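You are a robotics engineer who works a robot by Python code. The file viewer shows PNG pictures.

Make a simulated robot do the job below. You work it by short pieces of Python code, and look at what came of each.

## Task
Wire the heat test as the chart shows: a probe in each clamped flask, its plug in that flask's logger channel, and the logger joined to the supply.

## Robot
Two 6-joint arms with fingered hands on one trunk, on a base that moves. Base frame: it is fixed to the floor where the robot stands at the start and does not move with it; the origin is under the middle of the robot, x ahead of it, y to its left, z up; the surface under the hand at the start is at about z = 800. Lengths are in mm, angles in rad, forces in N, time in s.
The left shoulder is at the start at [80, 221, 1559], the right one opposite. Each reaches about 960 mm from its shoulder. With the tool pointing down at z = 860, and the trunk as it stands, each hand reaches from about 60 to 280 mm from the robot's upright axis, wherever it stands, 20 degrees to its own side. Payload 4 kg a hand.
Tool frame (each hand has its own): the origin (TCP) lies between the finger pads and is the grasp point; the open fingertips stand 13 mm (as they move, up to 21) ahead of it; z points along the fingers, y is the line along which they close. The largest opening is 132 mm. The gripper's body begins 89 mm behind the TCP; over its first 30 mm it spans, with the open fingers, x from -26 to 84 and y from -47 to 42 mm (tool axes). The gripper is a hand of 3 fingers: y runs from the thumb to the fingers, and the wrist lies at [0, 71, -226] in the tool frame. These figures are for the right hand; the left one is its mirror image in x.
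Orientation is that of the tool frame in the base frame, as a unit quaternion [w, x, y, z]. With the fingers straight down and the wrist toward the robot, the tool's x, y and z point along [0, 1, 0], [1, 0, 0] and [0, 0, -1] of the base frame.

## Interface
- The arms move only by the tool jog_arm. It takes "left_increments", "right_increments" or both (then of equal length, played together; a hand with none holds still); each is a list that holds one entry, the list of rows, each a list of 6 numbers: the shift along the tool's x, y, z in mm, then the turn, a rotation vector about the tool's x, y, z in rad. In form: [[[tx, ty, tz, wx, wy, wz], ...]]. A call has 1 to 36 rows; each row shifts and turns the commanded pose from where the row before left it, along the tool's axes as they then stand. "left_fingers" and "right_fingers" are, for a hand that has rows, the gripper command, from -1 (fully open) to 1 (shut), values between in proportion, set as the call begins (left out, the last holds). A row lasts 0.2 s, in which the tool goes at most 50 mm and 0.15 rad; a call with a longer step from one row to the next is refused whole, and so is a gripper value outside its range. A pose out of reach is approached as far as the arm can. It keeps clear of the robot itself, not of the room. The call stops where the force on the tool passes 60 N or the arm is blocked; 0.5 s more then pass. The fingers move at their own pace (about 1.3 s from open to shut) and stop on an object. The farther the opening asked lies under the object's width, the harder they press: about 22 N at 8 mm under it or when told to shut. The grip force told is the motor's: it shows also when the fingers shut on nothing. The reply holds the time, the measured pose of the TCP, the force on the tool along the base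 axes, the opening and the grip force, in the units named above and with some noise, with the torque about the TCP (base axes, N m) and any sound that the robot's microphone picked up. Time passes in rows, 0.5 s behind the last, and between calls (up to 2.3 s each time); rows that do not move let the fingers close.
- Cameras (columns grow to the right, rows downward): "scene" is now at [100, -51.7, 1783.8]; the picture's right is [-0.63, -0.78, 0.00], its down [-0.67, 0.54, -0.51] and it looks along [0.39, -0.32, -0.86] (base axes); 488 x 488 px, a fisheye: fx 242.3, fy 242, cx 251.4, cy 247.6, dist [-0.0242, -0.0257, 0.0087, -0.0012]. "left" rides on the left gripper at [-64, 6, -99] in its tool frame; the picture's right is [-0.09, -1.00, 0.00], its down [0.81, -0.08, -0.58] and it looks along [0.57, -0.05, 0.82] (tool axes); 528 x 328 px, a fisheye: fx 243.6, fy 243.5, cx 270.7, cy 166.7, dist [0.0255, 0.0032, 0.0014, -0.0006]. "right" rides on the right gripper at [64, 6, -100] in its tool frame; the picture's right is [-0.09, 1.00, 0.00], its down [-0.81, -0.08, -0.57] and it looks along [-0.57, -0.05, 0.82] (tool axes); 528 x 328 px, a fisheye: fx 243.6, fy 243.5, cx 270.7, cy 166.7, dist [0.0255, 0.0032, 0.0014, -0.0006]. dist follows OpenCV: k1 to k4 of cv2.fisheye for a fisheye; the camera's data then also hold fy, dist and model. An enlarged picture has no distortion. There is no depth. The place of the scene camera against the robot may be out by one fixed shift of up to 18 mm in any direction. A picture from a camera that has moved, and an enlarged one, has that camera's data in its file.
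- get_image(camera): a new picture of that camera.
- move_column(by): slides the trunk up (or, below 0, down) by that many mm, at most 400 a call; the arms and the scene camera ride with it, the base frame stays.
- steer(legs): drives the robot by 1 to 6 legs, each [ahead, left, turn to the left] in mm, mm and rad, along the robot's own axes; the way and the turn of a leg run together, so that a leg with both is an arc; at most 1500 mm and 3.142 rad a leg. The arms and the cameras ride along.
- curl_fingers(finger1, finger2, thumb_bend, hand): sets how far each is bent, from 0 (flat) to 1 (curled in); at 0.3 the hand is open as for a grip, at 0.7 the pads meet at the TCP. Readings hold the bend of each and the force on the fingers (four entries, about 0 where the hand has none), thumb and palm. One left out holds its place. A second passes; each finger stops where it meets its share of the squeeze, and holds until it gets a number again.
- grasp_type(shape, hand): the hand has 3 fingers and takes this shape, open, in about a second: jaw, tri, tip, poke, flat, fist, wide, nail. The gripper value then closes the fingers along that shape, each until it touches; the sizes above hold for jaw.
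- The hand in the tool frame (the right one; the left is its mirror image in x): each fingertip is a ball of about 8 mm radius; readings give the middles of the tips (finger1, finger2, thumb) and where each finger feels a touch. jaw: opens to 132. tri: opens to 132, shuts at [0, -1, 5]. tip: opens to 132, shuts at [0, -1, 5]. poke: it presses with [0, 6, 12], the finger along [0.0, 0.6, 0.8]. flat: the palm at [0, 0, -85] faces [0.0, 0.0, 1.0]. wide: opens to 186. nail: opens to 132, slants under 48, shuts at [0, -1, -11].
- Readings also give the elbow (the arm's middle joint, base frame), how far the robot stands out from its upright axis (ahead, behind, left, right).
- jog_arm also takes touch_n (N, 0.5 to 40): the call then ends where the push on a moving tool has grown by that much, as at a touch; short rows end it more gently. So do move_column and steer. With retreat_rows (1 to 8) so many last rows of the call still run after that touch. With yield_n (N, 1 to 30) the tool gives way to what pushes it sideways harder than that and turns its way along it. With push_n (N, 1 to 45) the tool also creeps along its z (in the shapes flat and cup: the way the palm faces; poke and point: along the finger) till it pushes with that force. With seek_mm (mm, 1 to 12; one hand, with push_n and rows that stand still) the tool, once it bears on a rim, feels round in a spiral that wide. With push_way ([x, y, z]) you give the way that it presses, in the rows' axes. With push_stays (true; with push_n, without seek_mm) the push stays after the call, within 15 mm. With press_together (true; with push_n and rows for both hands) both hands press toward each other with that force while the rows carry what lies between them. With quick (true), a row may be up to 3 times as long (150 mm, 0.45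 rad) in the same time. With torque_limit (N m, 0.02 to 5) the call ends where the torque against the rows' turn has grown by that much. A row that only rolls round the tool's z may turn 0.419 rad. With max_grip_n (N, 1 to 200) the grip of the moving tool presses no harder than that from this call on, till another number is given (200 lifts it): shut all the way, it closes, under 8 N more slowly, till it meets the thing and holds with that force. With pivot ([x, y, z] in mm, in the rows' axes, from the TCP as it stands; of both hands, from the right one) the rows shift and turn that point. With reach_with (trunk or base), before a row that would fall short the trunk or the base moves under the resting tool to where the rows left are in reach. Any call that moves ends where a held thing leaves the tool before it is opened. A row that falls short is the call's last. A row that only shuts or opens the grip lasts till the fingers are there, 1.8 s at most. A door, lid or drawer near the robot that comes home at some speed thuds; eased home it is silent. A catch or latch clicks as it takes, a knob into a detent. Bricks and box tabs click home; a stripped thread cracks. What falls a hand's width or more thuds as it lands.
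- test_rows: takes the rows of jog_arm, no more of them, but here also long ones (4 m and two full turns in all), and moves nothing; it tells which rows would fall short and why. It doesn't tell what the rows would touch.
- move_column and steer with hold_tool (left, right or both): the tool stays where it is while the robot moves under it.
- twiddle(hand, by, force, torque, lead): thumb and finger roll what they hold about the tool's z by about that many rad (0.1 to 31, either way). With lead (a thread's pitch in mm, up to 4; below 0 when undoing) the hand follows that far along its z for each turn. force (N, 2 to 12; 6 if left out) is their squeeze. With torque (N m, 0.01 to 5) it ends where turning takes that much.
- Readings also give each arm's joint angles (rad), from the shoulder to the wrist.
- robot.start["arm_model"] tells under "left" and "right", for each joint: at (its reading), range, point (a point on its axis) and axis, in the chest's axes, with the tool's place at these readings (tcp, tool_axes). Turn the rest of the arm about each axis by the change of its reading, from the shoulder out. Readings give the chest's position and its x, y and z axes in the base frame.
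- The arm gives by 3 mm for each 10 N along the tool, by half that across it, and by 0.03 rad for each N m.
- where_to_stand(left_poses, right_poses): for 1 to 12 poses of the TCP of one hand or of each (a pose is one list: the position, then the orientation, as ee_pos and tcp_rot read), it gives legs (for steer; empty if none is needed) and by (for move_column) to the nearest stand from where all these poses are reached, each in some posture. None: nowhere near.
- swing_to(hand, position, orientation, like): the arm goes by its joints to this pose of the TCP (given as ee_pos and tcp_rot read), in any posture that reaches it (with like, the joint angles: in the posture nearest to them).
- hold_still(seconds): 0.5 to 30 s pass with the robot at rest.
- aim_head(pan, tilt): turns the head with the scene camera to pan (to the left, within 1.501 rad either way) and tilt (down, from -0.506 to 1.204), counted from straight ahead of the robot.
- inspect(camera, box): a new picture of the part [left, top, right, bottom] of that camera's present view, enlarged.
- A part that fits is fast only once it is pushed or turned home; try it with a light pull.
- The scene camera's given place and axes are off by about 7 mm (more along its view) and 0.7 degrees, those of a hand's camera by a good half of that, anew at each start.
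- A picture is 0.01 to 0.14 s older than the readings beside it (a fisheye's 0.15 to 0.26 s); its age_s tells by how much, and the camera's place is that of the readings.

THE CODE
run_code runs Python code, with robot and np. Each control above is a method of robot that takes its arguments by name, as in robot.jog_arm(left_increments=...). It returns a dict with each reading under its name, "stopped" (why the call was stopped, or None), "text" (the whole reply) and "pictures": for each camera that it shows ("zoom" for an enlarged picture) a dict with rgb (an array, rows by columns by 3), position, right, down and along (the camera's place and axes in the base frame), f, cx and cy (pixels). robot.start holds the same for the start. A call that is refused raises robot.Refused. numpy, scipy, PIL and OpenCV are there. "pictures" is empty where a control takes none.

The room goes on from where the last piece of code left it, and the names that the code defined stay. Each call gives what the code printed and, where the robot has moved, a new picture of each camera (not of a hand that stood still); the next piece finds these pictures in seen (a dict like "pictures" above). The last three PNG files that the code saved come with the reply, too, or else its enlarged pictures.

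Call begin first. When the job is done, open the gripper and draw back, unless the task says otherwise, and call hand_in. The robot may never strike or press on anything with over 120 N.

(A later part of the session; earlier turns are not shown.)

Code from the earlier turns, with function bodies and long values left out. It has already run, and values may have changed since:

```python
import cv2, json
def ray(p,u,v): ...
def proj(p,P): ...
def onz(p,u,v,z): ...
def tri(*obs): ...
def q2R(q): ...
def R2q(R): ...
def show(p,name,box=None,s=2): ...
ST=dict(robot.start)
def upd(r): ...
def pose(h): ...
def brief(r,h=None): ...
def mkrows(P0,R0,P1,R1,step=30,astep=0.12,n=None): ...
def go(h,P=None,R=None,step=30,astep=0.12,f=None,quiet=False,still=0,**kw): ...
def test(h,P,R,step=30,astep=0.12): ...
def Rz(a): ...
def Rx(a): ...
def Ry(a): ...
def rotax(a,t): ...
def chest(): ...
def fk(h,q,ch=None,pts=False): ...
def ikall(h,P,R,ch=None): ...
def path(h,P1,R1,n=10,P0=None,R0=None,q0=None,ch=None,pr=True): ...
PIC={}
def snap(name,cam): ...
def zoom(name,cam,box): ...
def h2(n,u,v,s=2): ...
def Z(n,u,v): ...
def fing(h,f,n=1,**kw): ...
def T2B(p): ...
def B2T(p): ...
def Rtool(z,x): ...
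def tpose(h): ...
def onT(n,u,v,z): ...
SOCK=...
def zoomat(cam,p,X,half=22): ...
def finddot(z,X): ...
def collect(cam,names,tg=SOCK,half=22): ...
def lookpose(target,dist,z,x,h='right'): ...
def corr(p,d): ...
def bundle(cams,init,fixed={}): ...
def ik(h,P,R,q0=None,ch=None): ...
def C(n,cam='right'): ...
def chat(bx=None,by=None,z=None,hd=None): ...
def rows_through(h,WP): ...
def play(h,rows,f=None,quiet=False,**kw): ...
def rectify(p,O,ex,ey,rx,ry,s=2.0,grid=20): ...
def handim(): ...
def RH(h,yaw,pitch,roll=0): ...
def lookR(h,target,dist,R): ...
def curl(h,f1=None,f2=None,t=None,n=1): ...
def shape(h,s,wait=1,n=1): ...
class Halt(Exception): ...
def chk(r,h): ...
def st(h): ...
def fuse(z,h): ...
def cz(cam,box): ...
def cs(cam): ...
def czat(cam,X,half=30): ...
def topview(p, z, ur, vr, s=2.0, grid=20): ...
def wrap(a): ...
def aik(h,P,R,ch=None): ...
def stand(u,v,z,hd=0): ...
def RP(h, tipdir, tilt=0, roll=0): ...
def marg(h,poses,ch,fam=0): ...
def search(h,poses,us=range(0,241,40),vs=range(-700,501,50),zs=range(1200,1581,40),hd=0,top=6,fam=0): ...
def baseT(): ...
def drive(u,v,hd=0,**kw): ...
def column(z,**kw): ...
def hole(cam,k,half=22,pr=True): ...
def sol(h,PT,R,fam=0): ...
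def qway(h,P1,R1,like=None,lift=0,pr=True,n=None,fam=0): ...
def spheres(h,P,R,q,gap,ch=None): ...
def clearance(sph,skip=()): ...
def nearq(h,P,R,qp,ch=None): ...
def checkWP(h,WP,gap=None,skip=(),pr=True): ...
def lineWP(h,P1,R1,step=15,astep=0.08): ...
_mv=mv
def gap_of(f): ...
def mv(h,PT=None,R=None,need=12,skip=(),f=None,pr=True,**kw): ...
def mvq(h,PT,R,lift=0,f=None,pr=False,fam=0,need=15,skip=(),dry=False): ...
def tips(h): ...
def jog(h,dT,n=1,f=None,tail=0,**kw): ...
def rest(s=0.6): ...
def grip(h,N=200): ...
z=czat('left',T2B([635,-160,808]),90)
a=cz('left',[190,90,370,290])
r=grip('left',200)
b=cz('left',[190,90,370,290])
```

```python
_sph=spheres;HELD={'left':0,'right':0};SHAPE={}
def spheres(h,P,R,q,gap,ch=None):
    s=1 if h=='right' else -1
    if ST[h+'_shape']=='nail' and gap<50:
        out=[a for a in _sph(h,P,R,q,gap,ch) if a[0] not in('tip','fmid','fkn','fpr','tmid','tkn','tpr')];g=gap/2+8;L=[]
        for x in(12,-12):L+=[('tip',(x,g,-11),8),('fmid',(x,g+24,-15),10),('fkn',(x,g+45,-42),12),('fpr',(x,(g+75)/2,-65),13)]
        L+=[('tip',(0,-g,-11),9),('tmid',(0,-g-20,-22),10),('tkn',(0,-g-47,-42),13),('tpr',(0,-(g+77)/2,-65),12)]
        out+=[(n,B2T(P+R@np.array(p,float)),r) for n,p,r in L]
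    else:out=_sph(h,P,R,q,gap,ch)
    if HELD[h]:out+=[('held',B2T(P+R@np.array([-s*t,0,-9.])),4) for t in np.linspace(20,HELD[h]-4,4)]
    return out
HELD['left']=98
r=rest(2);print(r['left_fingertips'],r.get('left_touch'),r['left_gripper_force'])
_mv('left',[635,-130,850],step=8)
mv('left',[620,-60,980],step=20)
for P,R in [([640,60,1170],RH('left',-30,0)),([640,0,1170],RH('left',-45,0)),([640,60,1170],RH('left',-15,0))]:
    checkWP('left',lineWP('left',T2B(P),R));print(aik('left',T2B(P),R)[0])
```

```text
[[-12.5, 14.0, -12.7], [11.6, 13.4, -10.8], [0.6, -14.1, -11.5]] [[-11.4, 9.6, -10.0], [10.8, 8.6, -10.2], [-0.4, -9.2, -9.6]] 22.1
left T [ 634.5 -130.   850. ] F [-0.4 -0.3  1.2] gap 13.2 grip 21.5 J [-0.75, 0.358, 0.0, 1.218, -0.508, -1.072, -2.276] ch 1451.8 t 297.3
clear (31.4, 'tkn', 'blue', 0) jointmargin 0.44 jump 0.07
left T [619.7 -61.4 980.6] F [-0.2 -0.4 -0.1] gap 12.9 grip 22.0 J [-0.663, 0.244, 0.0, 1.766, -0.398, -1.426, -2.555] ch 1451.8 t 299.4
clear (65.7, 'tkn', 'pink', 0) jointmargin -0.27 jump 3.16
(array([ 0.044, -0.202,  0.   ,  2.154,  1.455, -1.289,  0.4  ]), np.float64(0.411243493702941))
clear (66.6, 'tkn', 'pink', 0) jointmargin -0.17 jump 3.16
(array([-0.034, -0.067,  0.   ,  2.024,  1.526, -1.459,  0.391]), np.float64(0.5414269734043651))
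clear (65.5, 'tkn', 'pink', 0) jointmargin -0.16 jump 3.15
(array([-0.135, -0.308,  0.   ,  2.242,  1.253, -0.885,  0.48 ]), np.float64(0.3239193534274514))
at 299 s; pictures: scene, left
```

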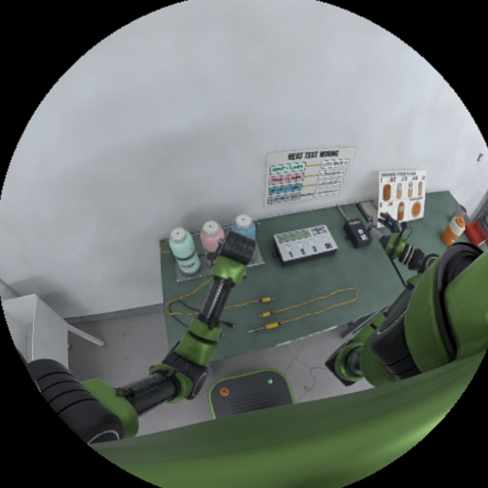

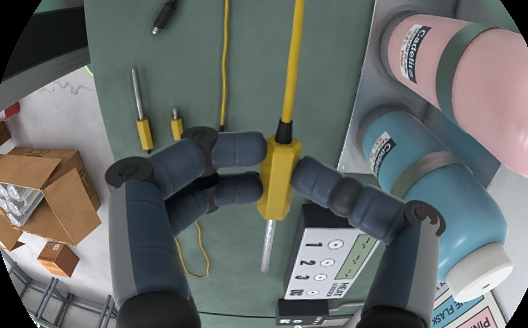

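```python
for z in(1450,1380,1320,1260):
    ch=stand(106,1,z)
    for yaw in(-30,-10):print(z,yaw,[aik('left',T2B([783+9*np.cos(np.radians(yaw)),115,zz]),RH('left',yaw,0),ch)[1] for zz in(1064,1150)])
WP=qway('left',T2B([660,60,1170]),RH('left',-25,0),fam=1);checkWP('left',WP)
rows=rows_through('left',WP);print(len(rows));print(robot.test_rows(left_increments=[rows[:36]])['text'])
```

```text
1450 -30 [(array([ 0.157,  0.182,  0.   ,  1.425, -1.578,  1.375, -3.102]), np.float64(-0.10022537666240217)), (array([ 0.157,  0.194,  0.   ,  1.66 , -1.626,  1.383, -2.851]), np.float64(0.15130882109535904))]
1450 -10 [(array([ 0.011,  0.033,  0.   ,  1.608, -1.63 ,  0.883, -3.048]), np.float64(-0.04554018726416187)), (array([ 0.012,  0.053,  0.   ,  1.837, -1.825,  0.922, -2.735]), np.float64(0.2673953004355112))]
1380 -30 [(array([ 0.157,  0.187,  0.   ,  1.622, -1.618,  1.381, -2.896]), np.float64(0.10560719330289281)), (array([ 0.157,  0.244,  0.   ,  1.804, -1.661,  1.397, -2.655]), np.float64(0.3474669359849556))]
1380 -10 [(array([ 0.012,  0.045,  0.   ,  1.798, -1.79 ,  0.911, -2.791]), np.float64(0.2110713148221266)), (array([ 0.012,  0.11 ,  0.   ,  1.981, -1.961,  0.986, -2.5  ]), np.float64(0.5022157070172812))]
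1320 -30 [(array([ 0.157,  0.221,  0.   ,  1.755, -1.649,  1.391, -2.727]), np.float64(0.27525773951403876)), (array([ 0.157,  0.313,  0.   ,  1.897, -1.688,  1.414, -2.491]), np.float64(0.5111485306235828))]
1320 -10 [(array([ 0.012,  0.085,  0.   ,  1.931, -1.913,  0.959, -2.585]), np.float64(0.4172986179145082)), (array([ 0.012,  0.189,  0.   ,  2.077, -2.057,  1.061, -2.315]), np.float64(0.4889675623103549))]
1260 -30 [(array([ 0.157,  0.28 ,  0.   ,  1.86 , -1.677,  1.406, -2.561]), np.float64(0.4407646546547568)), (array([ 0.157,  0.405,  0.   ,  1.962, -1.712,  1.434, -2.333]), np.float64(0.572672271994954))]
1260 -10 [(array([ 0.012,  0.151,  0.   ,  2.038, -2.018,  1.027, -2.393]), np.float64(0.5271694662195361)), (array([ 0.012,  0.294,  0.   ,  2.145, -2.133,  1.148, -2.147]), np.float64(0.42033790171007146))]
q1 [-0.006 -0.188  0.     2.142 -1.746  1.163 -2.72 ] margin 0.28
   3 tcp [ 691.  -20. 1006.] wrist [ 554.  -23. 1199.] z [ 0.31  0.02 -0.95] cam [0.01 1.   0.02]
   6 tcp [ 744.   23. 1049.] wrist [ 556.   13. 1192.] z [ 0.58  0.07 -0.81] cam [0.02 0.99 0.1 ]
   9 tcp [ 775.   61. 1102.] wrist [ 554.   48. 1186.] z [ 0.78  0.12 -0.61] cam [0.03 0.97 0.22]
   12 tcp [ 784.   86. 1155.] wrist [ 549.   81. 1181.] z [ 0.92  0.13 -0.38] cam [0.03 0.92 0.38]
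   15 tcp [ 776.   96. 1199.] wrist [ 541.  113. 1177.] z [ 0.98  0.1  -0.16] cam [0.01 0.83 0.56]
   18 tcp [ 756.   92. 1225.] wrist [ 531.  143. 1174.] z [1.   0.   0.01] cam [-0.01  0.68  0.73]
   21 tcp [ 728.   80. 1228.] wrist [ 518.  171. 1172.] z [ 0.99 -0.13  0.1 ] cam [-0.03  0.48  0.87]
   24 tcp [ 696.   67. 1209.] wrist [ 502.  196. 1170.] z [ 0.95 -0.29  0.1 ] cam [-0.02  0.25  0.97]
   27 tcp [ 660.   60. 1170.] wrist [ 485.  220. 1170.] z [ 0.91 -0.42  0.  ] cam [0. 0. 1.]
clear (15.6, 'tip', 'pinkcap', 4) jointmargin -0.09 jump 0.11
27
every row is in reach
left fingertips at the last pose, as now bent (base frame): [[659.0, -37.0, 1182.0], [660.0, -37.0, 1158.0], [642.0, -59.0, 1170.0]]
at 299 s; pictures: scene
```

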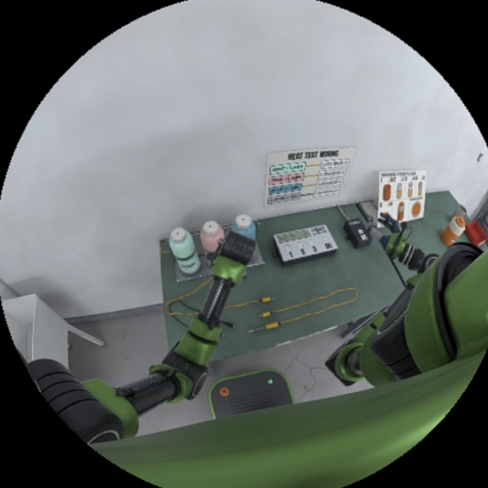

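```python
mv('left',[570,-20,1080],step=20)
WP=qway('left',T2B([640,70,1250]),RH('left',-20,0),fam=1);c=checkWP('left',WP)
assert c[0]>40
r=play('left',rows_through('left',WP));chk(r,'left');print(r['left_fingertips'],r.get('left_touch'))
```

```text
clear (68.0, 'tkn', 'pink', 0) jointmargin 0.28 jump 0.05
left T [ 569.9  -19.3 1081. ] F [ 1.  -0.2 -0.5] gap 12.8 grip 21.9 J [-0.656, 0.218, 0.0, 2.133, -0.396, -1.738, -2.691] ch 1451.1 t 301.1
q1 [-0.023 -0.184  0.     2.394 -1.918  1.141 -2.424] margin 0.17
   4 tcp [ 660.   31. 1119.] wrist [ 504.   19. 1296.] z [ 0.41  0.03 -0.91] cam [-0.09  1.   -0.01]
   8 tcp [ 717.   89. 1186.] wrist [ 505.   53. 1286.] z [ 0.73  0.13 -0.67] cam [-0.15  0.99  0.04]
   12 tcp [ 735.  130. 1264.] wrist [ 503.   87. 1277.] z [ 0.91  0.22 -0.35] cam [-0.17  0.97  0.17]
   16 tcp [ 724.  141. 1330.] wrist [ 497.  119. 1269.] z [ 0.98  0.21 -0.02] cam [-0.19  0.91  0.37]
   20 tcp [ 700.  123. 1362.] wrist [ 487.  149. 1262.] z [0.98 0.08 0.2 ] cam [-0.19  0.76  0.61]
   24 tcp [ 676.   92. 1349.] wrist [ 475.  177. 1257.] z [ 0.96 -0.11  0.26] cam [-0.17  0.52  0.84]
   28 tcp [ 653.   71. 1291.] wrist [ 460.  202. 1252.] z [ 0.95 -0.29  0.13] cam [-0.08  0.18  0.98]
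   30 tcp [ 640.   70. 1250.] wrist [ 452.  214. 1250.] z [ 0.94 -0.34  0.  ] cam [-0. -0.  1.]
clear (125.0, 'held', 'pinkcap', 4) jointmargin -0.1 jump 0.1
left t 307.8 pos [643.1, -43.2, 1250.2] q [0.683, 0.182, 0.684, -0.18] F [0.4, -0.5, 0.3] M [-0.03, 0.03, 0.0] gap 9.1 grip 22.4 J [-0.033, -0.194, 0.0, 2.409, -1.936, 1.133, -2.414]
   T [ 640.795   69.465 1250.2  ]
[[-12.4, 13.3, -10.4], [11.7, 13.8, -11.3], [-0.1, -11.8, -13.2]] [[-11.9, 7.2, -5.6], [10.9, 6.5, -5.1], [0.5, -7.4, -10.4]]
at 308 s; pictures: scene, left
```

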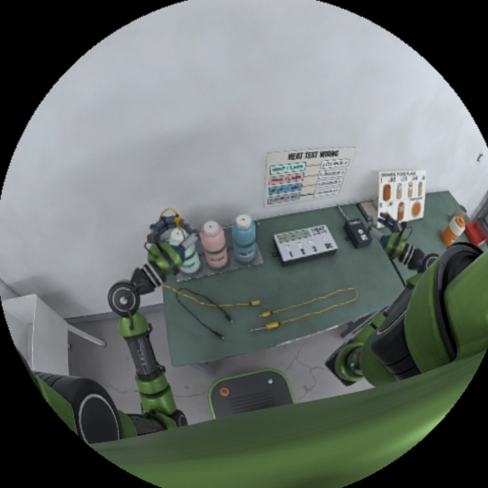

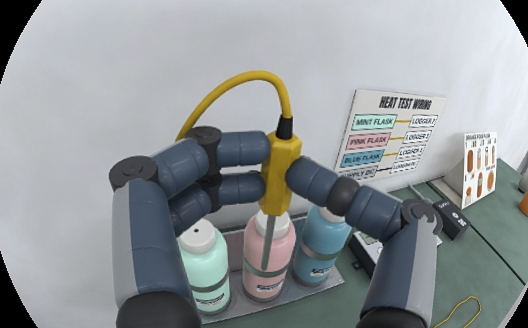

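```python
r=upd(robot.jog_arm(left_increments=[[[0.0]*6]],left_fingers=1.0,max_grip_n=8));print(r['left_finger_gap'],r['left_gripper_force'],r['left_fingertips'],r.get('left_touch'),r['left_finger forces'])
b=cz('left',[190,90,370,290]);a=robot.inspect(camera='scene',box=[140,190,280,345])['pictures']['zoom']
P,R=pose('left');c=czat('right',P+np.array([0,0,-30]),25)
show(np.hstack([b['rgb'],cv2.resize(a['rgb'],(528,528)),c['rgb']]),'a.png',s=1)
```

```text
8.3 8.9 [[-12.4, 13.3, -10.4], [12.2, 12.6, -10.7], [-0.7, -11.3, -14.0]] [[-12.0, 8.0, -4.9], [11.0, 6.6, -5.1], [0.1, -6.6, -10.7]] [7.0, 5.8, 0.1, 0.0, 9.9, 0.0]
at 309 s; pictures: scene, a.png
```

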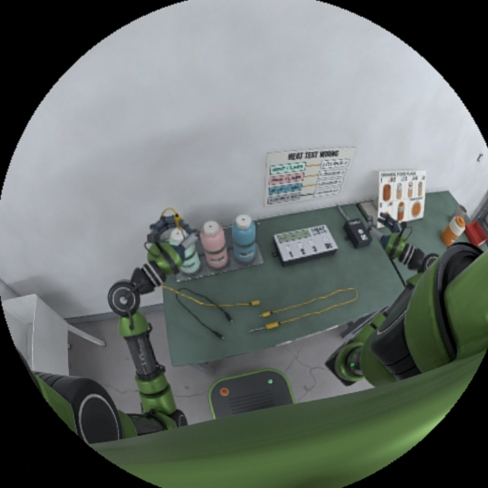

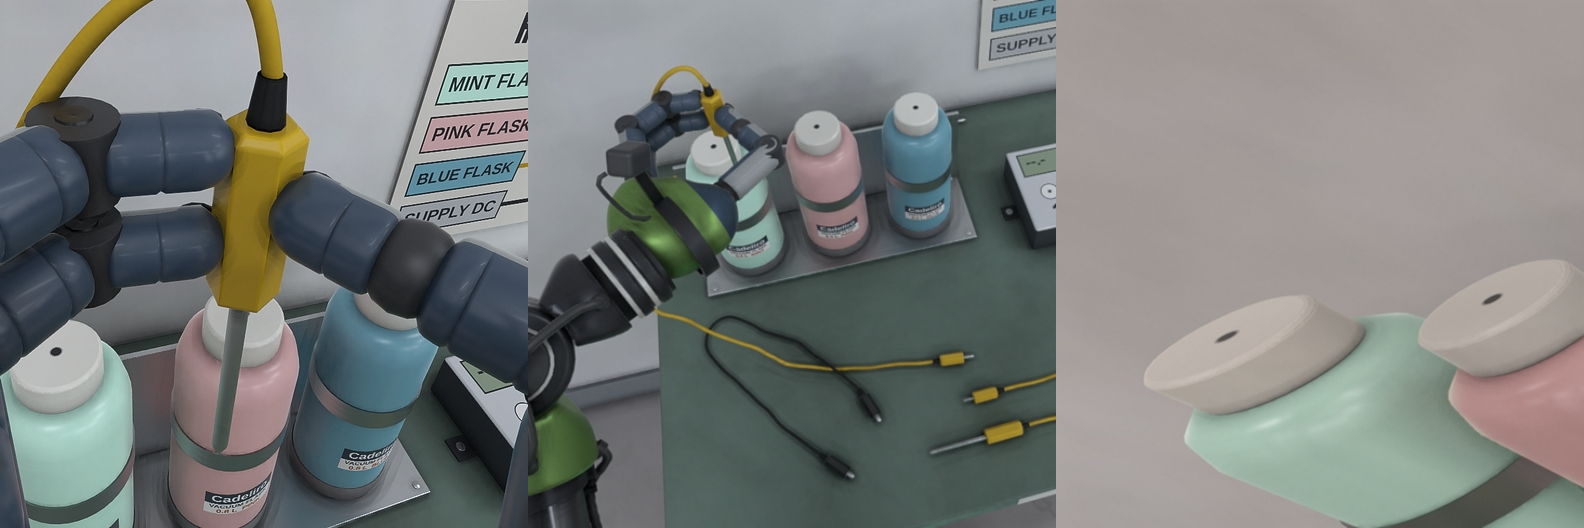

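```python
r=rest(1.5);print(r['left_finger_gap'],r['left_gripper_force'],r.get('left_touch'))
column(1360);st('left');st('right')
for yaw in(40,50,60):
    R=RH('right',yaw,0);P=lookR('right',[783,115,1060],330,R);print(yaw,B2T(P),aik('right',P,R)[0]);checkWP('right',lineWP('right',P,R))
```

```text
8.2 7.9 [[-12.1, 7.6, -5.6], [10.0, 6.4, -5.4], [-0.5, -7.0, -8.6]]
chest [109.0, -19.0, 1361.7] None
left T [ 641.9   68.3 1159.6] F [ 0.9 -0.5 -0.8] gap 8.2 grip 8.0 J [-0.033, -0.192, 0.0, 2.407, -1.936, 1.133, -2.412] ch 1361.7 t 312.6
right T [ 568.6 -505.6 1091.1] F [0.2 0.  0. ] gap 26.5 grip 0.0 J [1.152, 0.044, 0.0, 2.068, 1.553, -1.806, 0.641] ch 1361.7 t 312.6
40 [ 653.599  -11.595 1167.6  ] (array([-0.025,  0.024,  0.   ,  2.203,  1.447, -1.413,  0.669]), np.float64(0.3624850020007151))
clear (2.5, 'tkn', 'otherarm', 33) jointmargin 0.21 jump 0.04
50 [ 677.548  -32.141 1167.6  ] (array([ 0.077,  0.173,  0.   ,  2.016,  1.615, -1.633,  0.623]), np.float64(0.3737452028235515))
clear (40.0, 'tkn', 'otherarm', 32) jointmargin 0.2 jump 0.04
60 [ 704.701  -48.218 1167.6  ] (array([ 0.127,  0.337,  0.   ,  1.781,  1.731, -1.826,  0.571]), np.float64(0.1807474086916938))
clear (77.7, 'tkn', 'otherarm', 32) jointmargin 0.17 jump 0.04
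at 313 s; pictures: scene, right, left
```

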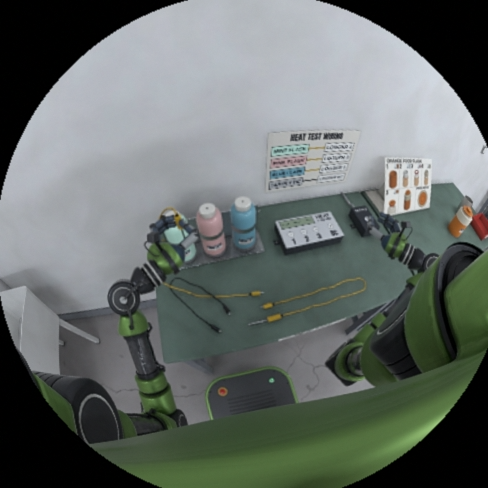

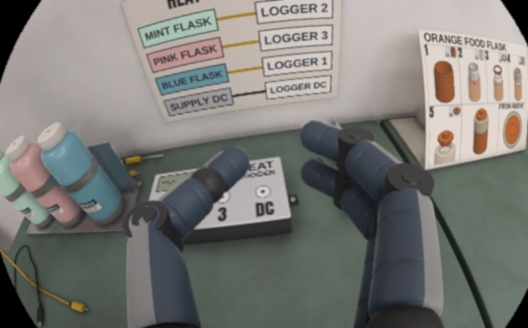

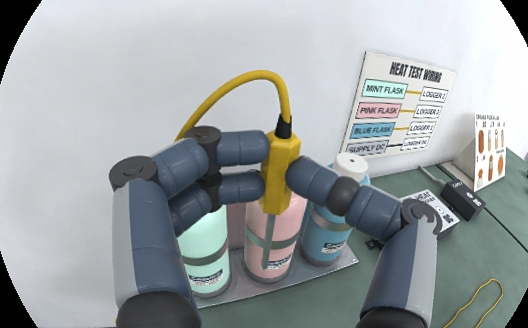

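```python
RL=RH('left',-20,0)
mv('left',B2T(SOCK['mint'])+np.array([3,-1,120]),RL,step=20)
mv('right',[600,-250,1120],RH('right',35,0),f=-1)
mv('right',[690,-80,1110],RH('right',58,0))
rest()
def twoviews(X,h1=45,h2=45):
    a=czat('left',X,h1);b=czat('right',X,h2);PIC['L']=a;PIC['R']=b
    show(np.hstack([a['rgb'],b['rgb']]),'a.png',s=1);return a,b
a,b=twoviews(SOCK['mint']+np.array([0,0,50]),70,70)
```

```text
clear (21.9, 'held', 'mintcap', 10) jointmargin 0.21 jump 0.05
left T [ 784.9  115.1 1157.4] F [-0.9  0.5 -0.1] gap 8.2 grip 8.2 J [0.091, 0.175, 0.0, 1.993, -1.829, 1.216, -2.498] ch 1361.5 t 314.8
clear (176.3, 'fore', 'table', 17) jointmargin 0.07 jump 0.04
right T [ 600.2 -251.4 1119.7] F [ 0.4 -0.2  0. ] gap 130.5 grip 0.1 J [0.688, -0.03, 0.0, 2.119, 1.789, -1.943, 0.555] ch 1361.5 t 318.0
clear (51.0, 'fmid', 'bluecap', 12) jointmargin 0.08 jump 0.05
right T [ 689.2  -78.6 1109.2] F [ 0.2  0.  -0.4] gap 130.5 grip 0.0 J [0.195, 0.222, 0.0, 1.777, 1.717, -1.876, 0.45] ch 1361.2 t 319.9
at 320 s; pictures: scene, right, left, a.png
```

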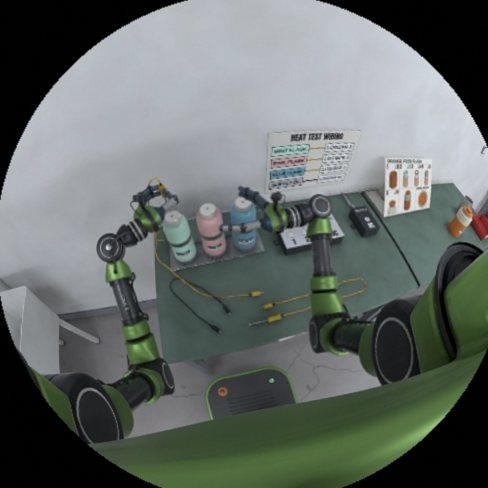

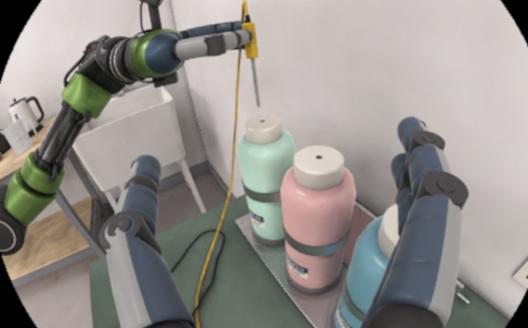

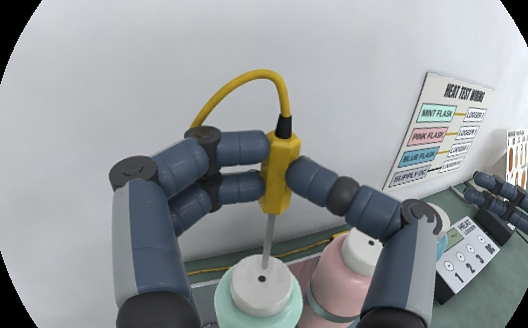

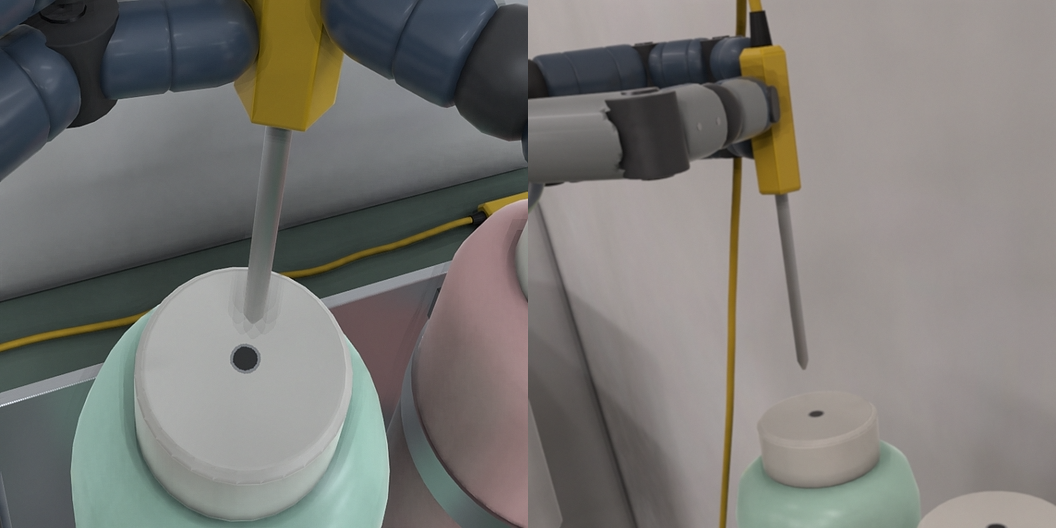

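```python
def axis2(a,a1,a2,b,b1,b2):
    na=np.cross(ray(a,*a1)[1],ray(a,*a2)[1]);nb=np.cross(ray(b,*b1)[1],ray(b,*b2)[1]);d=np.cross(na,nb);d/=np.linalg.norm(d)
    return d*(-np.sign(d[2]))
tip,e1=tri((a,253,323),(b,277,370));H,e2=tri((a,245,358),(b,288,413));d=axis2(a,(279,128),(255,305),b,(254,194),(274,358))
P,R=pose('left')
print('tip',B2T(tip),e1,'hole',B2T(H),e2,'axis',B2T(d),np.degrees(np.arccos(-d[2])));print('tip in tool',R.T@(tip-P),'axis in tool',R.T@d)
```

```text
tip [ 780.064  116.673 1057.2  ] [0.02, 0.02] hole [ 782.59   116.122 1036.628] [0.21, 0.21] axis [-0.013 -0.001 -1.   ] 0.7427663410054248
tip in tool [99.694 -0.533 -5.143] axis in tool [ 1.    -0.007 -0.013]
at 320 s; pictures: none, as the robot has not moved
```

```python
r=jog('left',[2.5,-0.55,-16],4);rest();st('left')
a,b=twoviews(SOCK['mint']+np.array([0,0,8]),22,16)
```

```text
left T [ 787.7  112.6 1140.7] F [-0.7  0.6 -0.3] gap 8.2 grip 8.2 J [0.091, 0.161, 0.0, 1.955, -1.803, 1.208, -2.559] ch 1361.2 t 323.0
at 323 s; pictures: scene, left, a.png
```

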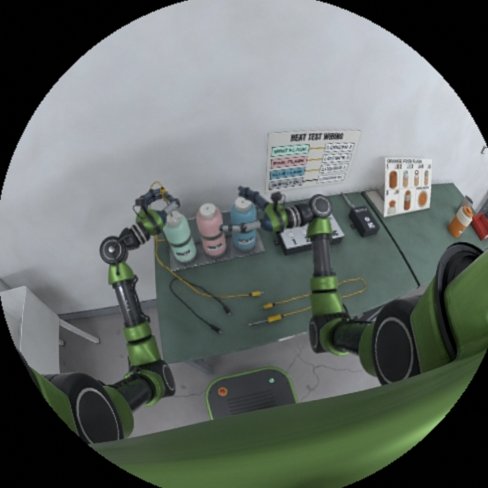

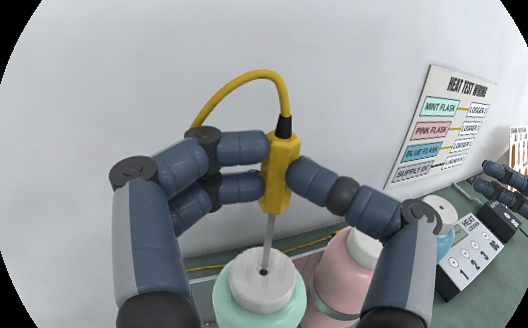

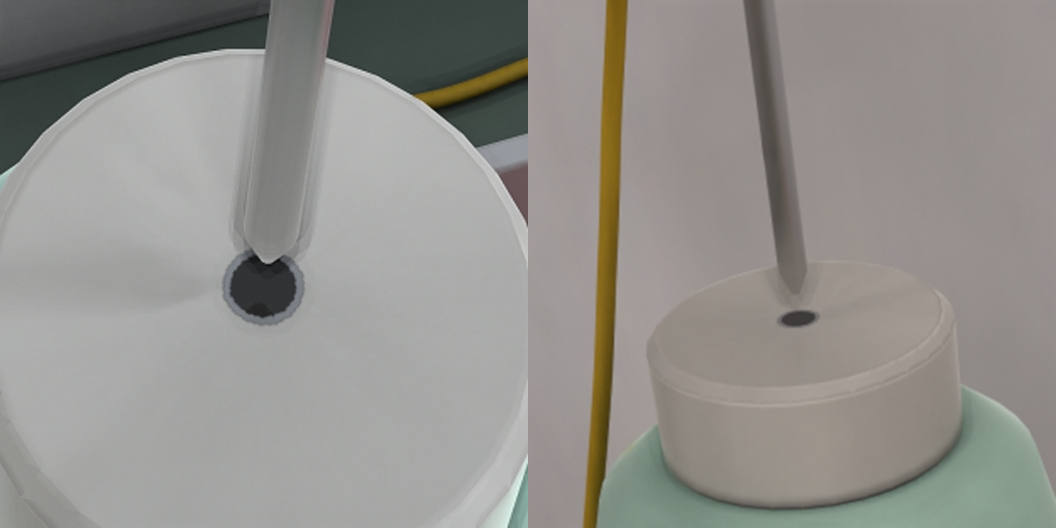

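```python
tip,e1=tri((a,268,263),(b,268,296));H,e2=tri((a,263.5,286),(b,270,318));print(B2T(H-tip),e1,e2)
def ft(h):
    r=rest(0.5);print('  z',round(ST[h+'_ee_pos'][2],1),'Fmean',B2T(r[h+'_mean force']).round(1),'gap',r[h+'_finger_gap'],r[h+'_finger forces']);return r
for i in range(4):
    r=jog('left',[0,0,-16],8,touch_n=3.0);ft('left')
    if r['stopped']:print(r['stopped']);break
a,b=twoviews(SOCK['mint']+np.array([0,0,20]),60,40)
```

```text
[ 0.009  0.076 -4.054] [0.75, 0.75] [0.88, 0.88]
  z 1124.3 Fmean [ 0.1  0.2 -0.2] gap 8.2 [4.6, 4.6, 0.0, 0.1, 7.6, 0.0]
  z 1108.6 Fmean [-0.  -0.3 -0.1] gap 8.3 [4.7, 4.5, 0.0, 0.1, 7.7, 0.0]
  z 1106.1 Fmean [-0.  -0.1 -1. ] gap 8.3 [3.8, 4.5, 0.0, 0.1, 6.9, 0.0]
stopped in row 4 (left hand): the force on the tool changed by as much as was asked; the commanded pose now lies on the row's line, as far along as the tool got
at 330 s; pictures: scene, left, a.png
```

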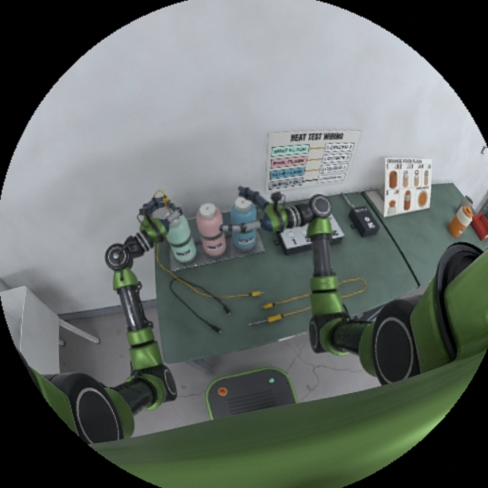

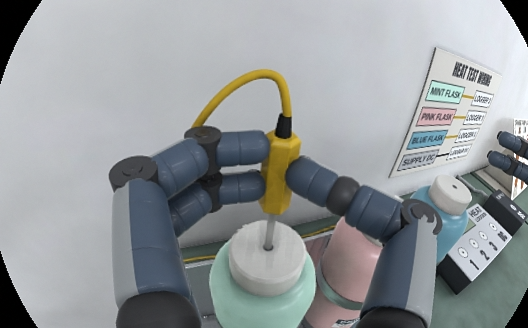

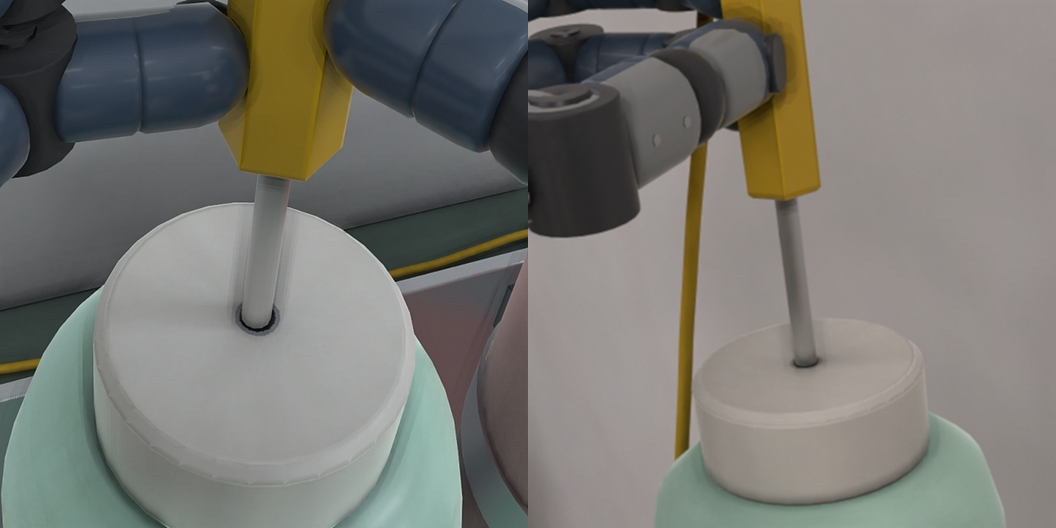

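```python
def creep(h,n,step=1.0,Fmax=10,dirT=(0,0,-1)):
    for i in range(n):
        r=jog(h,np.array(dirT)*step,1,tail=2);F=B2T(r.get(h+'_mean force',r[h+'_ft_force']))
        snd=[l for l in r['text'].split('\n') if 'sound' in l.lower() or 'click' in l.lower() or 'heard' in l.lower()]
        print('  z',round(r[h+'_ee_pos'][2],1),'F',F.round(1),'gap',r[h+'_finger_gap'],r[h+'_finger forces'],snd,r['stopped'] or '')
        if abs(F[2])>Fmax or r['stopped']:break
    return r
r=creep('left',12,1.0,8)
a,b=twoviews(SOCK['mint']+np.array([0,0,20]),60,40)
```

```text
z 1105.9 F [-0.2  0.2  1.2] gap 8.3 [3.7, 4.3, 0.1, 0.0, 6.7, 0.0] [] 
  z 1103.8 F [-0.3  0.1  3.2] gap 8.3 [3.6, 4.2, 0.0, 0.1, 6.6, 0.0] [] 
  z 1103.4 F [-0.1 -0.   3.4] gap 8.3 [3.6, 4.3, 0.0, 0.0, 6.5, 0.0] [] 
  z 1102.6 F [0.6 0.4 2.4] gap 8.3 [3.7, 4.9, 0.0, 0.0, 6.8, 0.0] [] 
  z 1100.5 F [-0.3 -0.3  2. ] gap 8.3 [3.9, 4.4, 0.0, 0.0, 6.9, 0.0] [] 
  z 1100.1 F [0.3 0.1 3. ] gap 8.3 [3.9, 4.4, 0.0, 0.0, 6.8, 0.0] [] 
  z 1099.7 F [ 0.4 -0.1  3.3] gap 8.3 [4.0, 4.4, 0.0, 0.0, 6.8, 0.0] [] 
  z 1099.2 F [-0.2  0.1  4.1] gap 8.3 [4.0, 4.4, 0.0, 0.0, 6.7, 0.0] [] 
  z 1097.4 F [-0.1  0.3  5. ] gap 8.3 [3.8, 4.4, 0.1, 0.1, 6.6, 0.1] [] 
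  z 1097.6 F [-0.  0.  6.] gap 8.3 [3.4, 4.3, 0.0, 0.0, 6.3, 0.1] [] 
  z 1096.4 F [-0.   0.3  6.4] gap 8.3 [3.3, 4.0, 0.0, 0.0, 6.2, 0.1] [] 
  z 1095.8 F [-0.2  0.2  6.5] gap 8.3 [3.1, 4.4, 0.0, 0.0, 7.2, 0.1] []
at 339 s; pictures: scene, left, a.png
```

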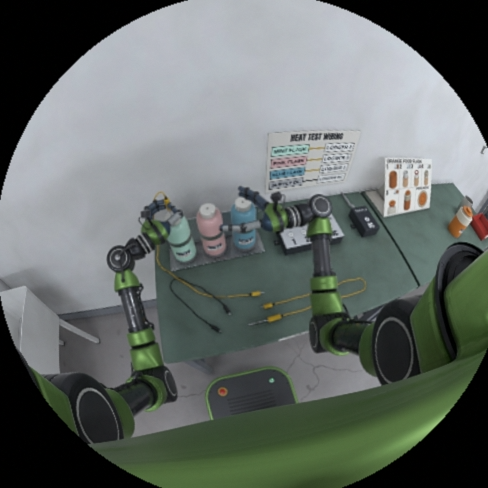

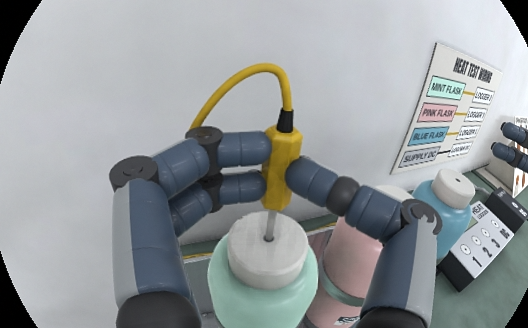

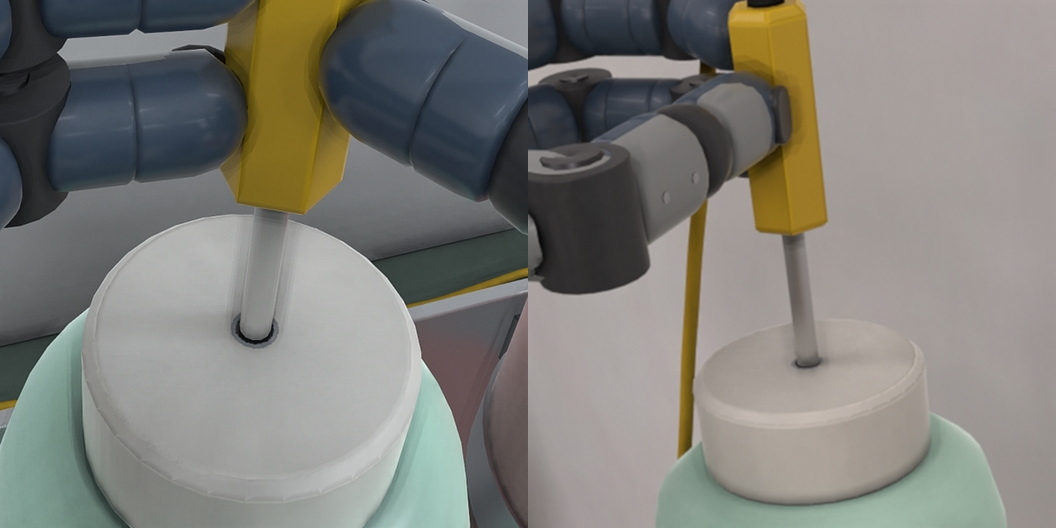

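```python
def edge_z(p,uv,X):
    # height at which the ray passes the vertical line through X
    o,d=ray(p,*uv);t=((X[:2]-o[:2])@d[:2])/(d[:2]@d[:2]);return (o+d*t)[2]
print('stem top',edge_z(b,(264,235),SOCK['mint']),'hole',edge_z(b,(279,362),SOCK['mint']))
r=grip('left',18)
r=creep('left',6,0.7,12)
a,b=twoviews(SOCK['mint']+np.array([0,0,20]),60,40)
```

```text
stem top 1067.1102044341987 hole 1036.9269713847405
gap 7.8 grip 18.5 [[-12.0, 12.0, -11.3], [12.3, 11.1, -10.0], [0.0, -12.1, -13.1]] [6.3, 6.7, 0.0, 0.1, 14.5, 0.0] F [-0.68, 0.55, 6.24]
  z 1095.5 F [-1.3  0.2  6.4] gap 7.8 [6.4, 6.5, 0.1, 0.0, 14.6, 0.0] [] 
  z 1095.4 F [-1.8  0.9  7.8] gap 7.8 [6.4, 6.9, 0.0, 0.0, 14.6, 0.0] [] 
  z 1094.5 F [-1.6  1.2  8.6] gap 7.8 [6.5, 6.9, 0.0, 0.1, 15.3, 0.0] [] 
  z 1093.7 F [-1.1  0.6  7.9] gap 7.8 [6.2, 6.9, 0.0, 0.0, 15.0, 0.0] [] 
  z 1093.7 F [-1.4  2.1  8. ] gap 7.9 [6.4, 7.0, 0.0, 0.0, 14.3, 0.0] [] 
  z 1090.8 F [-1.1  2.1  8.4] gap 7.8 [6.5, 6.9, 0.0, 0.0, 13.3, 0.0] []
at 344 s; pictures: scene, left, a.png
```

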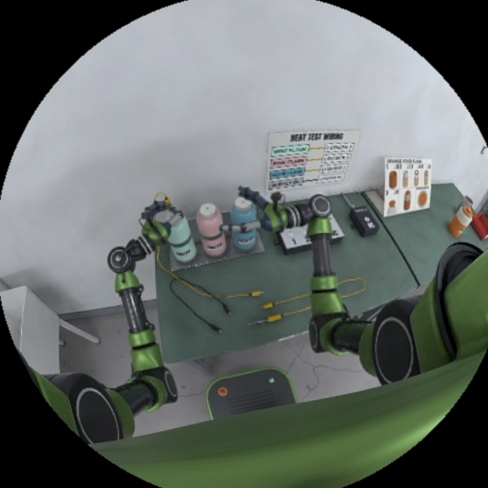

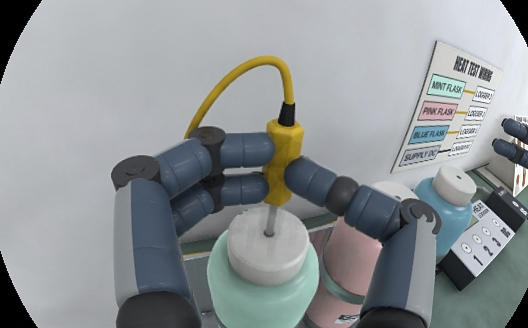

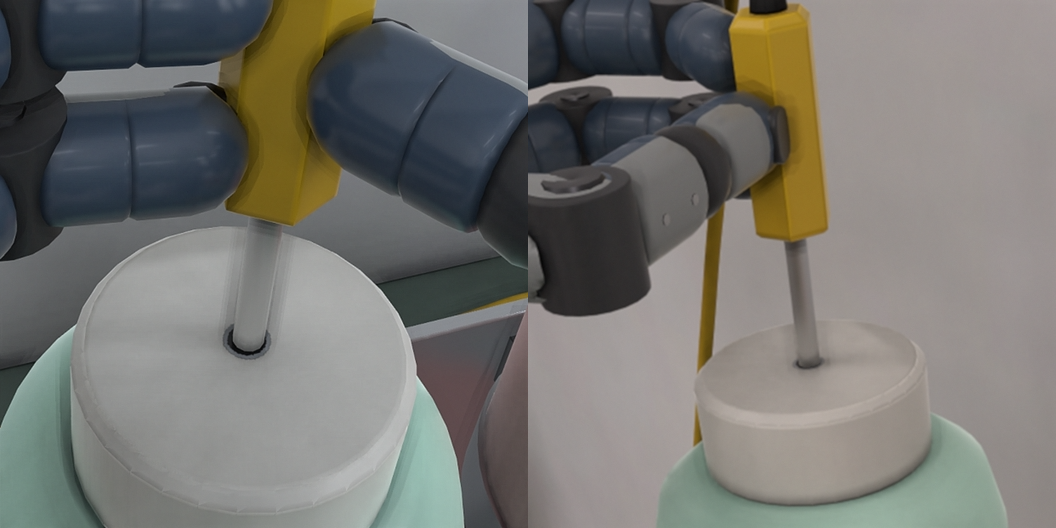

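```python
r=jog('left',[0,0,1.5],1);r=fing('left',0.45,n=2);rest()
b=czat('right',SOCK['mint']+np.array([0,0,20]),40);im1=b['rgb']
P,R=pose('left');r=jog('left',B2T(-R[:,2]*45),3)
r=upd(robot.grasp_type(shape='jaw',hand='left'));r=fing('left',0.4,n=2);HELD['left']=0;rest()
a,b=twoviews(SOCK['mint']+np.array([0,0,20]),70,40);show(np.hstack([a['rgb'],im1,b['rgb']]),'a.png',s=1)
```

```text
at 352 s; pictures: scene, left, a.png
```

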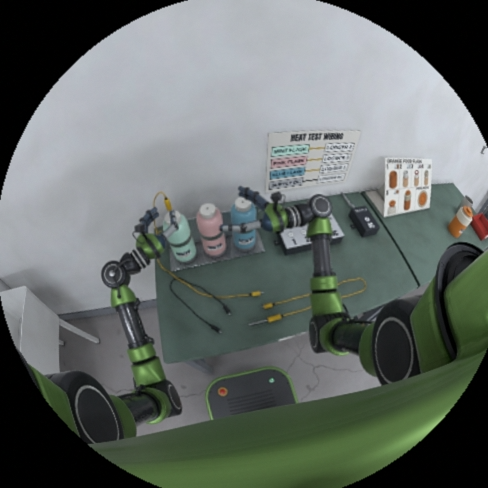

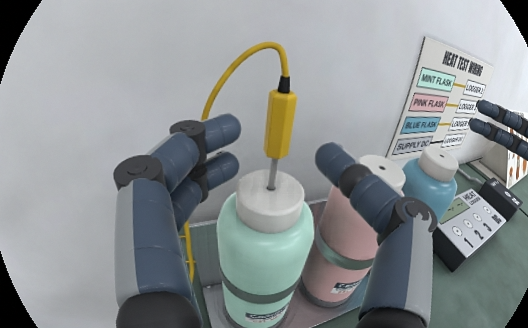

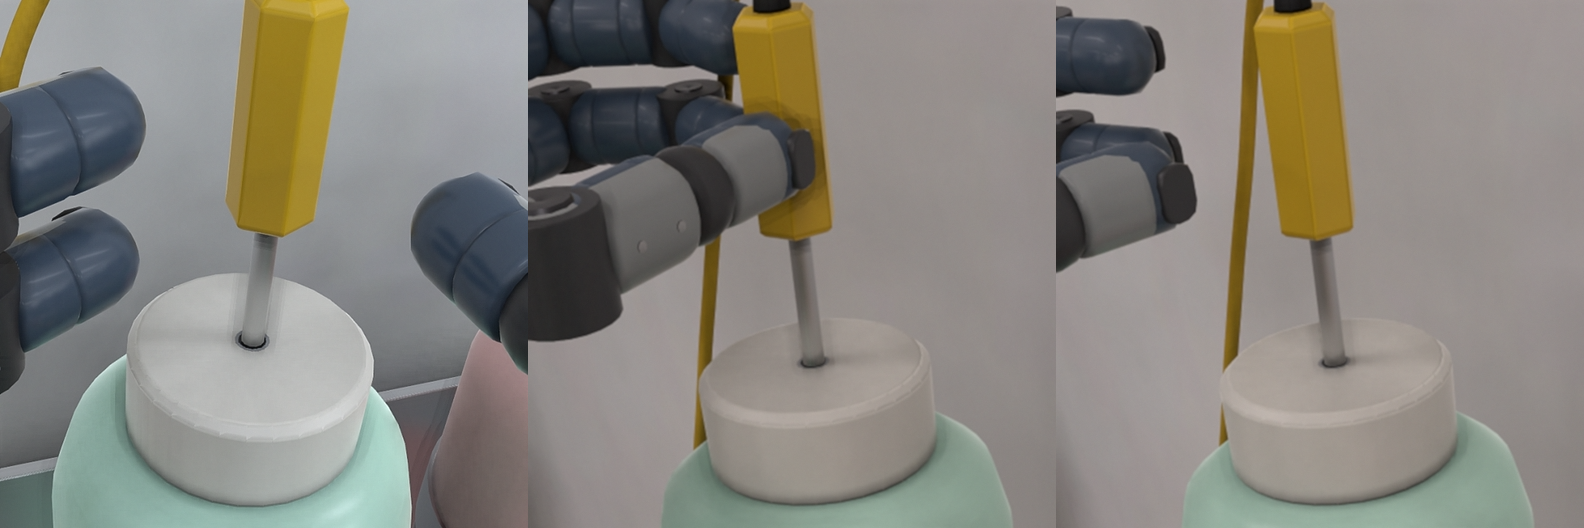

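```python
Hc,e=tri((a,252,341),(b,279,362));top,e2=tri((a,290,5),(b,238,8));print(B2T(Hc),e,B2T(top),e2)
P,R=pose('left');tgt=np.array([Hc[0],Hc[1],1090])-R[:,2]*4.0+R[:,1]*0.5
_mv('left',B2T(tgt),step=12);rest()
r=grip('left',200);print(r.get('left_touch'))
r=creep('left',10,0.7,15)
a,b=twoviews(SOCK['mint']+np.array([0,0,20]),60,40)
```

```text
[ 782.519  115.942 1036.43 ] [0.11, 0.11] [ 783.488  116.785 1112.082] [1.42, 1.42]
left T [ 779.6  119.  1090.9] F [-0.6 -0.2 -0.4] gap 39.7 grip 0.1 J [0.103, 0.094, 0.0, 1.883, -1.744, 1.189, -2.709] ch 1360.5 t 353.2
gap 13.9 grip 22.4 [[-11.4, 12.1, 4.9], [12.0, 12.5, 4.8], [-0.4, -15.0, 2.4]] [10.1, 9.6, 0.0, 0.0, 20.3, 0.0] F [0.59, -0.63, 0.6]
[[-11.6, 7.6, 5.5], [10.8, 6.7, 5.4], [0.1, -10.1, 2.4]]
  z 1090.7 F [ 1.7 -1.1  2.1] gap 13.9 [10.1, 9.5, 0.1, 0.1, 20.0, 0.0] [] 
  z 1090.0 F [ 2.1 -1.4  4.2] gap 13.4 [9.5, 9.5, 0.0, 0.1, 19.2, 0.1] [] 
  z 1089.9 F [0.9 0.8 4.4] gap 13.1 [9.8, 10.2, 0.1, 0.0, 19.0, 0.0] [] 
  z 1089.8 F [2.  0.2 6.6] gap 13.1 [10.0, 9.5, 0.0, 0.0, 19.0, 0.1] [] 
  z 1089.8 F [ 2.3 -0.3  6.7] gap 13.1 [10.1, 9.6, 0.0, 0.0, 19.1, 0.1] [] 
  z 1089.7 F [2.  0.2 6.8] gap 13.1 [9.7, 9.3, 0.0, 0.1, 18.9, 0.0] [] 
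  z 1089.7 F [ 2.5 -0.3  8.8] gap 13.1 [9.6, 9.4, 0.1, 0.0, 18.7, 0.0] [] 
  z 1089.5 F [ 1.1 -0.2 10. ] gap 13.2 [9.7, 9.7, 0.0, 0.0, 19.3, 0.1] [] 
  z 1089.4 F [ 3.  -1.  12.1] gap 13.2 [9.6, 9.5, 0.0, 0.0, 19.1, 0.1] [] 
  z 1087.5 F [1.4 0.8 9.6] gap 12.0 [10.2, 9.3, 0.1, 0.0, 17.9, 0.1] []
at 364 s; pictures: scene, left, a.png
```

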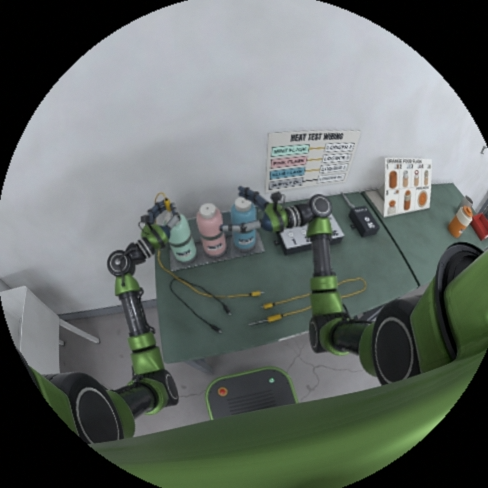

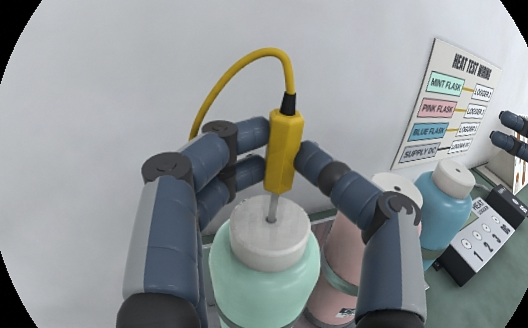

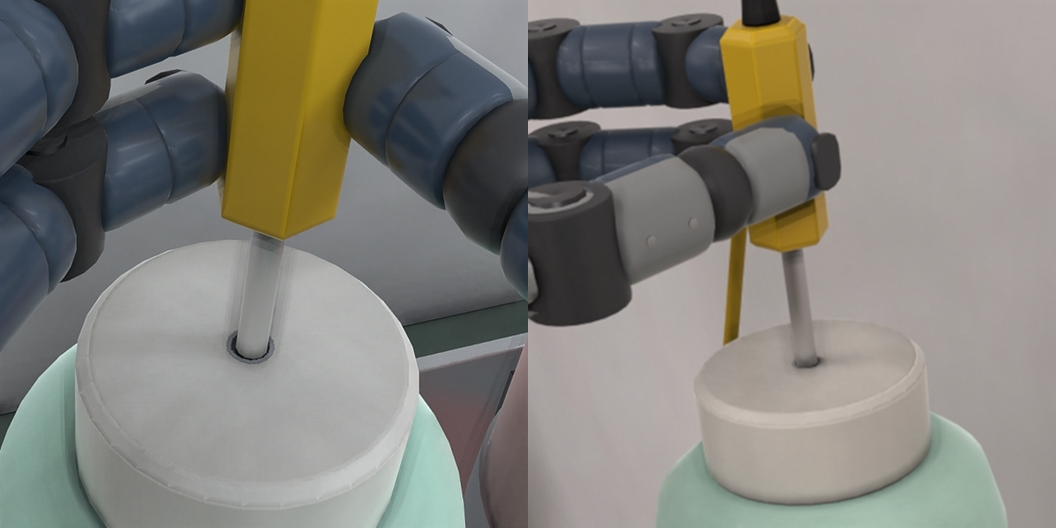

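```python
def yellowmask(rgb):
    h=cv2.cvtColor(rgb,cv2.COLOR_RGB2HSV);return (h[...,0]>15)&(h[...,0]<35)&(h[...,1]>120)&(h[...,2]>50)
def exposed(cam,X,half=30,rad=8.3,zmax=70):
    p=czat(cam,X+np.array([0,0,15]),half);m=yellowmask(p['rgb']);o=p['position']
    for dz in np.arange(1,zmax,0.1):
        c=proj(p,X+np.array([0,0,dz]))
        if 0<=c[0]<528 and 0<=c[1]<528 and m[int(c[1]),int(c[0])]:
            return round(dz+rad*(o[2]-X[2]-dz)/np.linalg.norm((o-X)[:2]),1)
print(exposed('right',Hc))
for i in range(12):
    r=creep('left',1,0.8,18);print('     exposed',exposed('right',Hc))
    if abs(r['left_mean force'][2])>18:break
a,b=twoviews(SOCK['mint']+np.array([0,0,20]),60,40)
```

```text
30.2
  z 1085.3 F [2.5 0.6 9.4] gap 11.8 [10.0, 8.9, 0.0, 0.1, 17.9, 0.0] [] 
     exposed 29.2
  z 1084.9 F [ 3.   1.1 10.9] gap 11.8 [10.1, 9.0, 0.1, 0.0, 17.6, 0.1] [] 
     exposed 28.9
  z 1085.0 F [ 3.5  1.5 10.8] gap 11.8 [10.2, 9.2, 0.1, 0.0, 17.6, 0.0] [] 
     exposed 28.6
  z 1083.8 F [ 3.4  0.9 10.9] gap 11.8 [10.2, 9.3, 0.0, 0.0, 17.7, 0.1] [] 
     exposed 27.2
  z 1083.4 F [ 3.5  1.5 10.7] gap 11.8 [10.3, 9.3, 0.0, 0.0, 17.6, 0.1] [] 
     exposed 26.9
  z 1082.5 F [ 3.   1.3 10.8] gap 11.8 [10.3, 9.3, 0.0, 0.0, 17.6, 0.0] [] 
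     exposed 26.4
  z 1079.9 F [1.7 1.5 9.7] gap 11.8 [10.3, 9.5, 0.0, 0.1, 17.8, 0.0] [] 
     exposed 23.6
  z 1079.6 F [2.9 1.6 9.8] gap 11.8 [10.4, 9.3, 0.0, 0.1, 17.6, 0.0] [] 
     exposed 22.7
  z 1079.5 F [1.7 1.5 8.8] gap 11.8 [10.4, 9.4, 0.0, 0.0, 17.9, 0.1] [] 
     exposed 21.6
  z 1078.0 F [2.4 2.  9.6] gap 11.8 [10.3, 9.4, 0.0, 0.0, 17.6, 0.1] [] 
     exposed 21.0
  z 1077.8 F [1.5 1.5 9.5] gap 11.8 [10.2, 9.3, 0.1, 0.1, 17.6, 0.0] [] 
     exposed 20.5
  z 1077.0 F [1.2 1.5 9.5] gap 11.8 [10.2, 9.5, 0.0, 0.0, 17.8, 0.0] [] 
     exposed 19.3
at 372 s; pictures: scene, left, a.png
```

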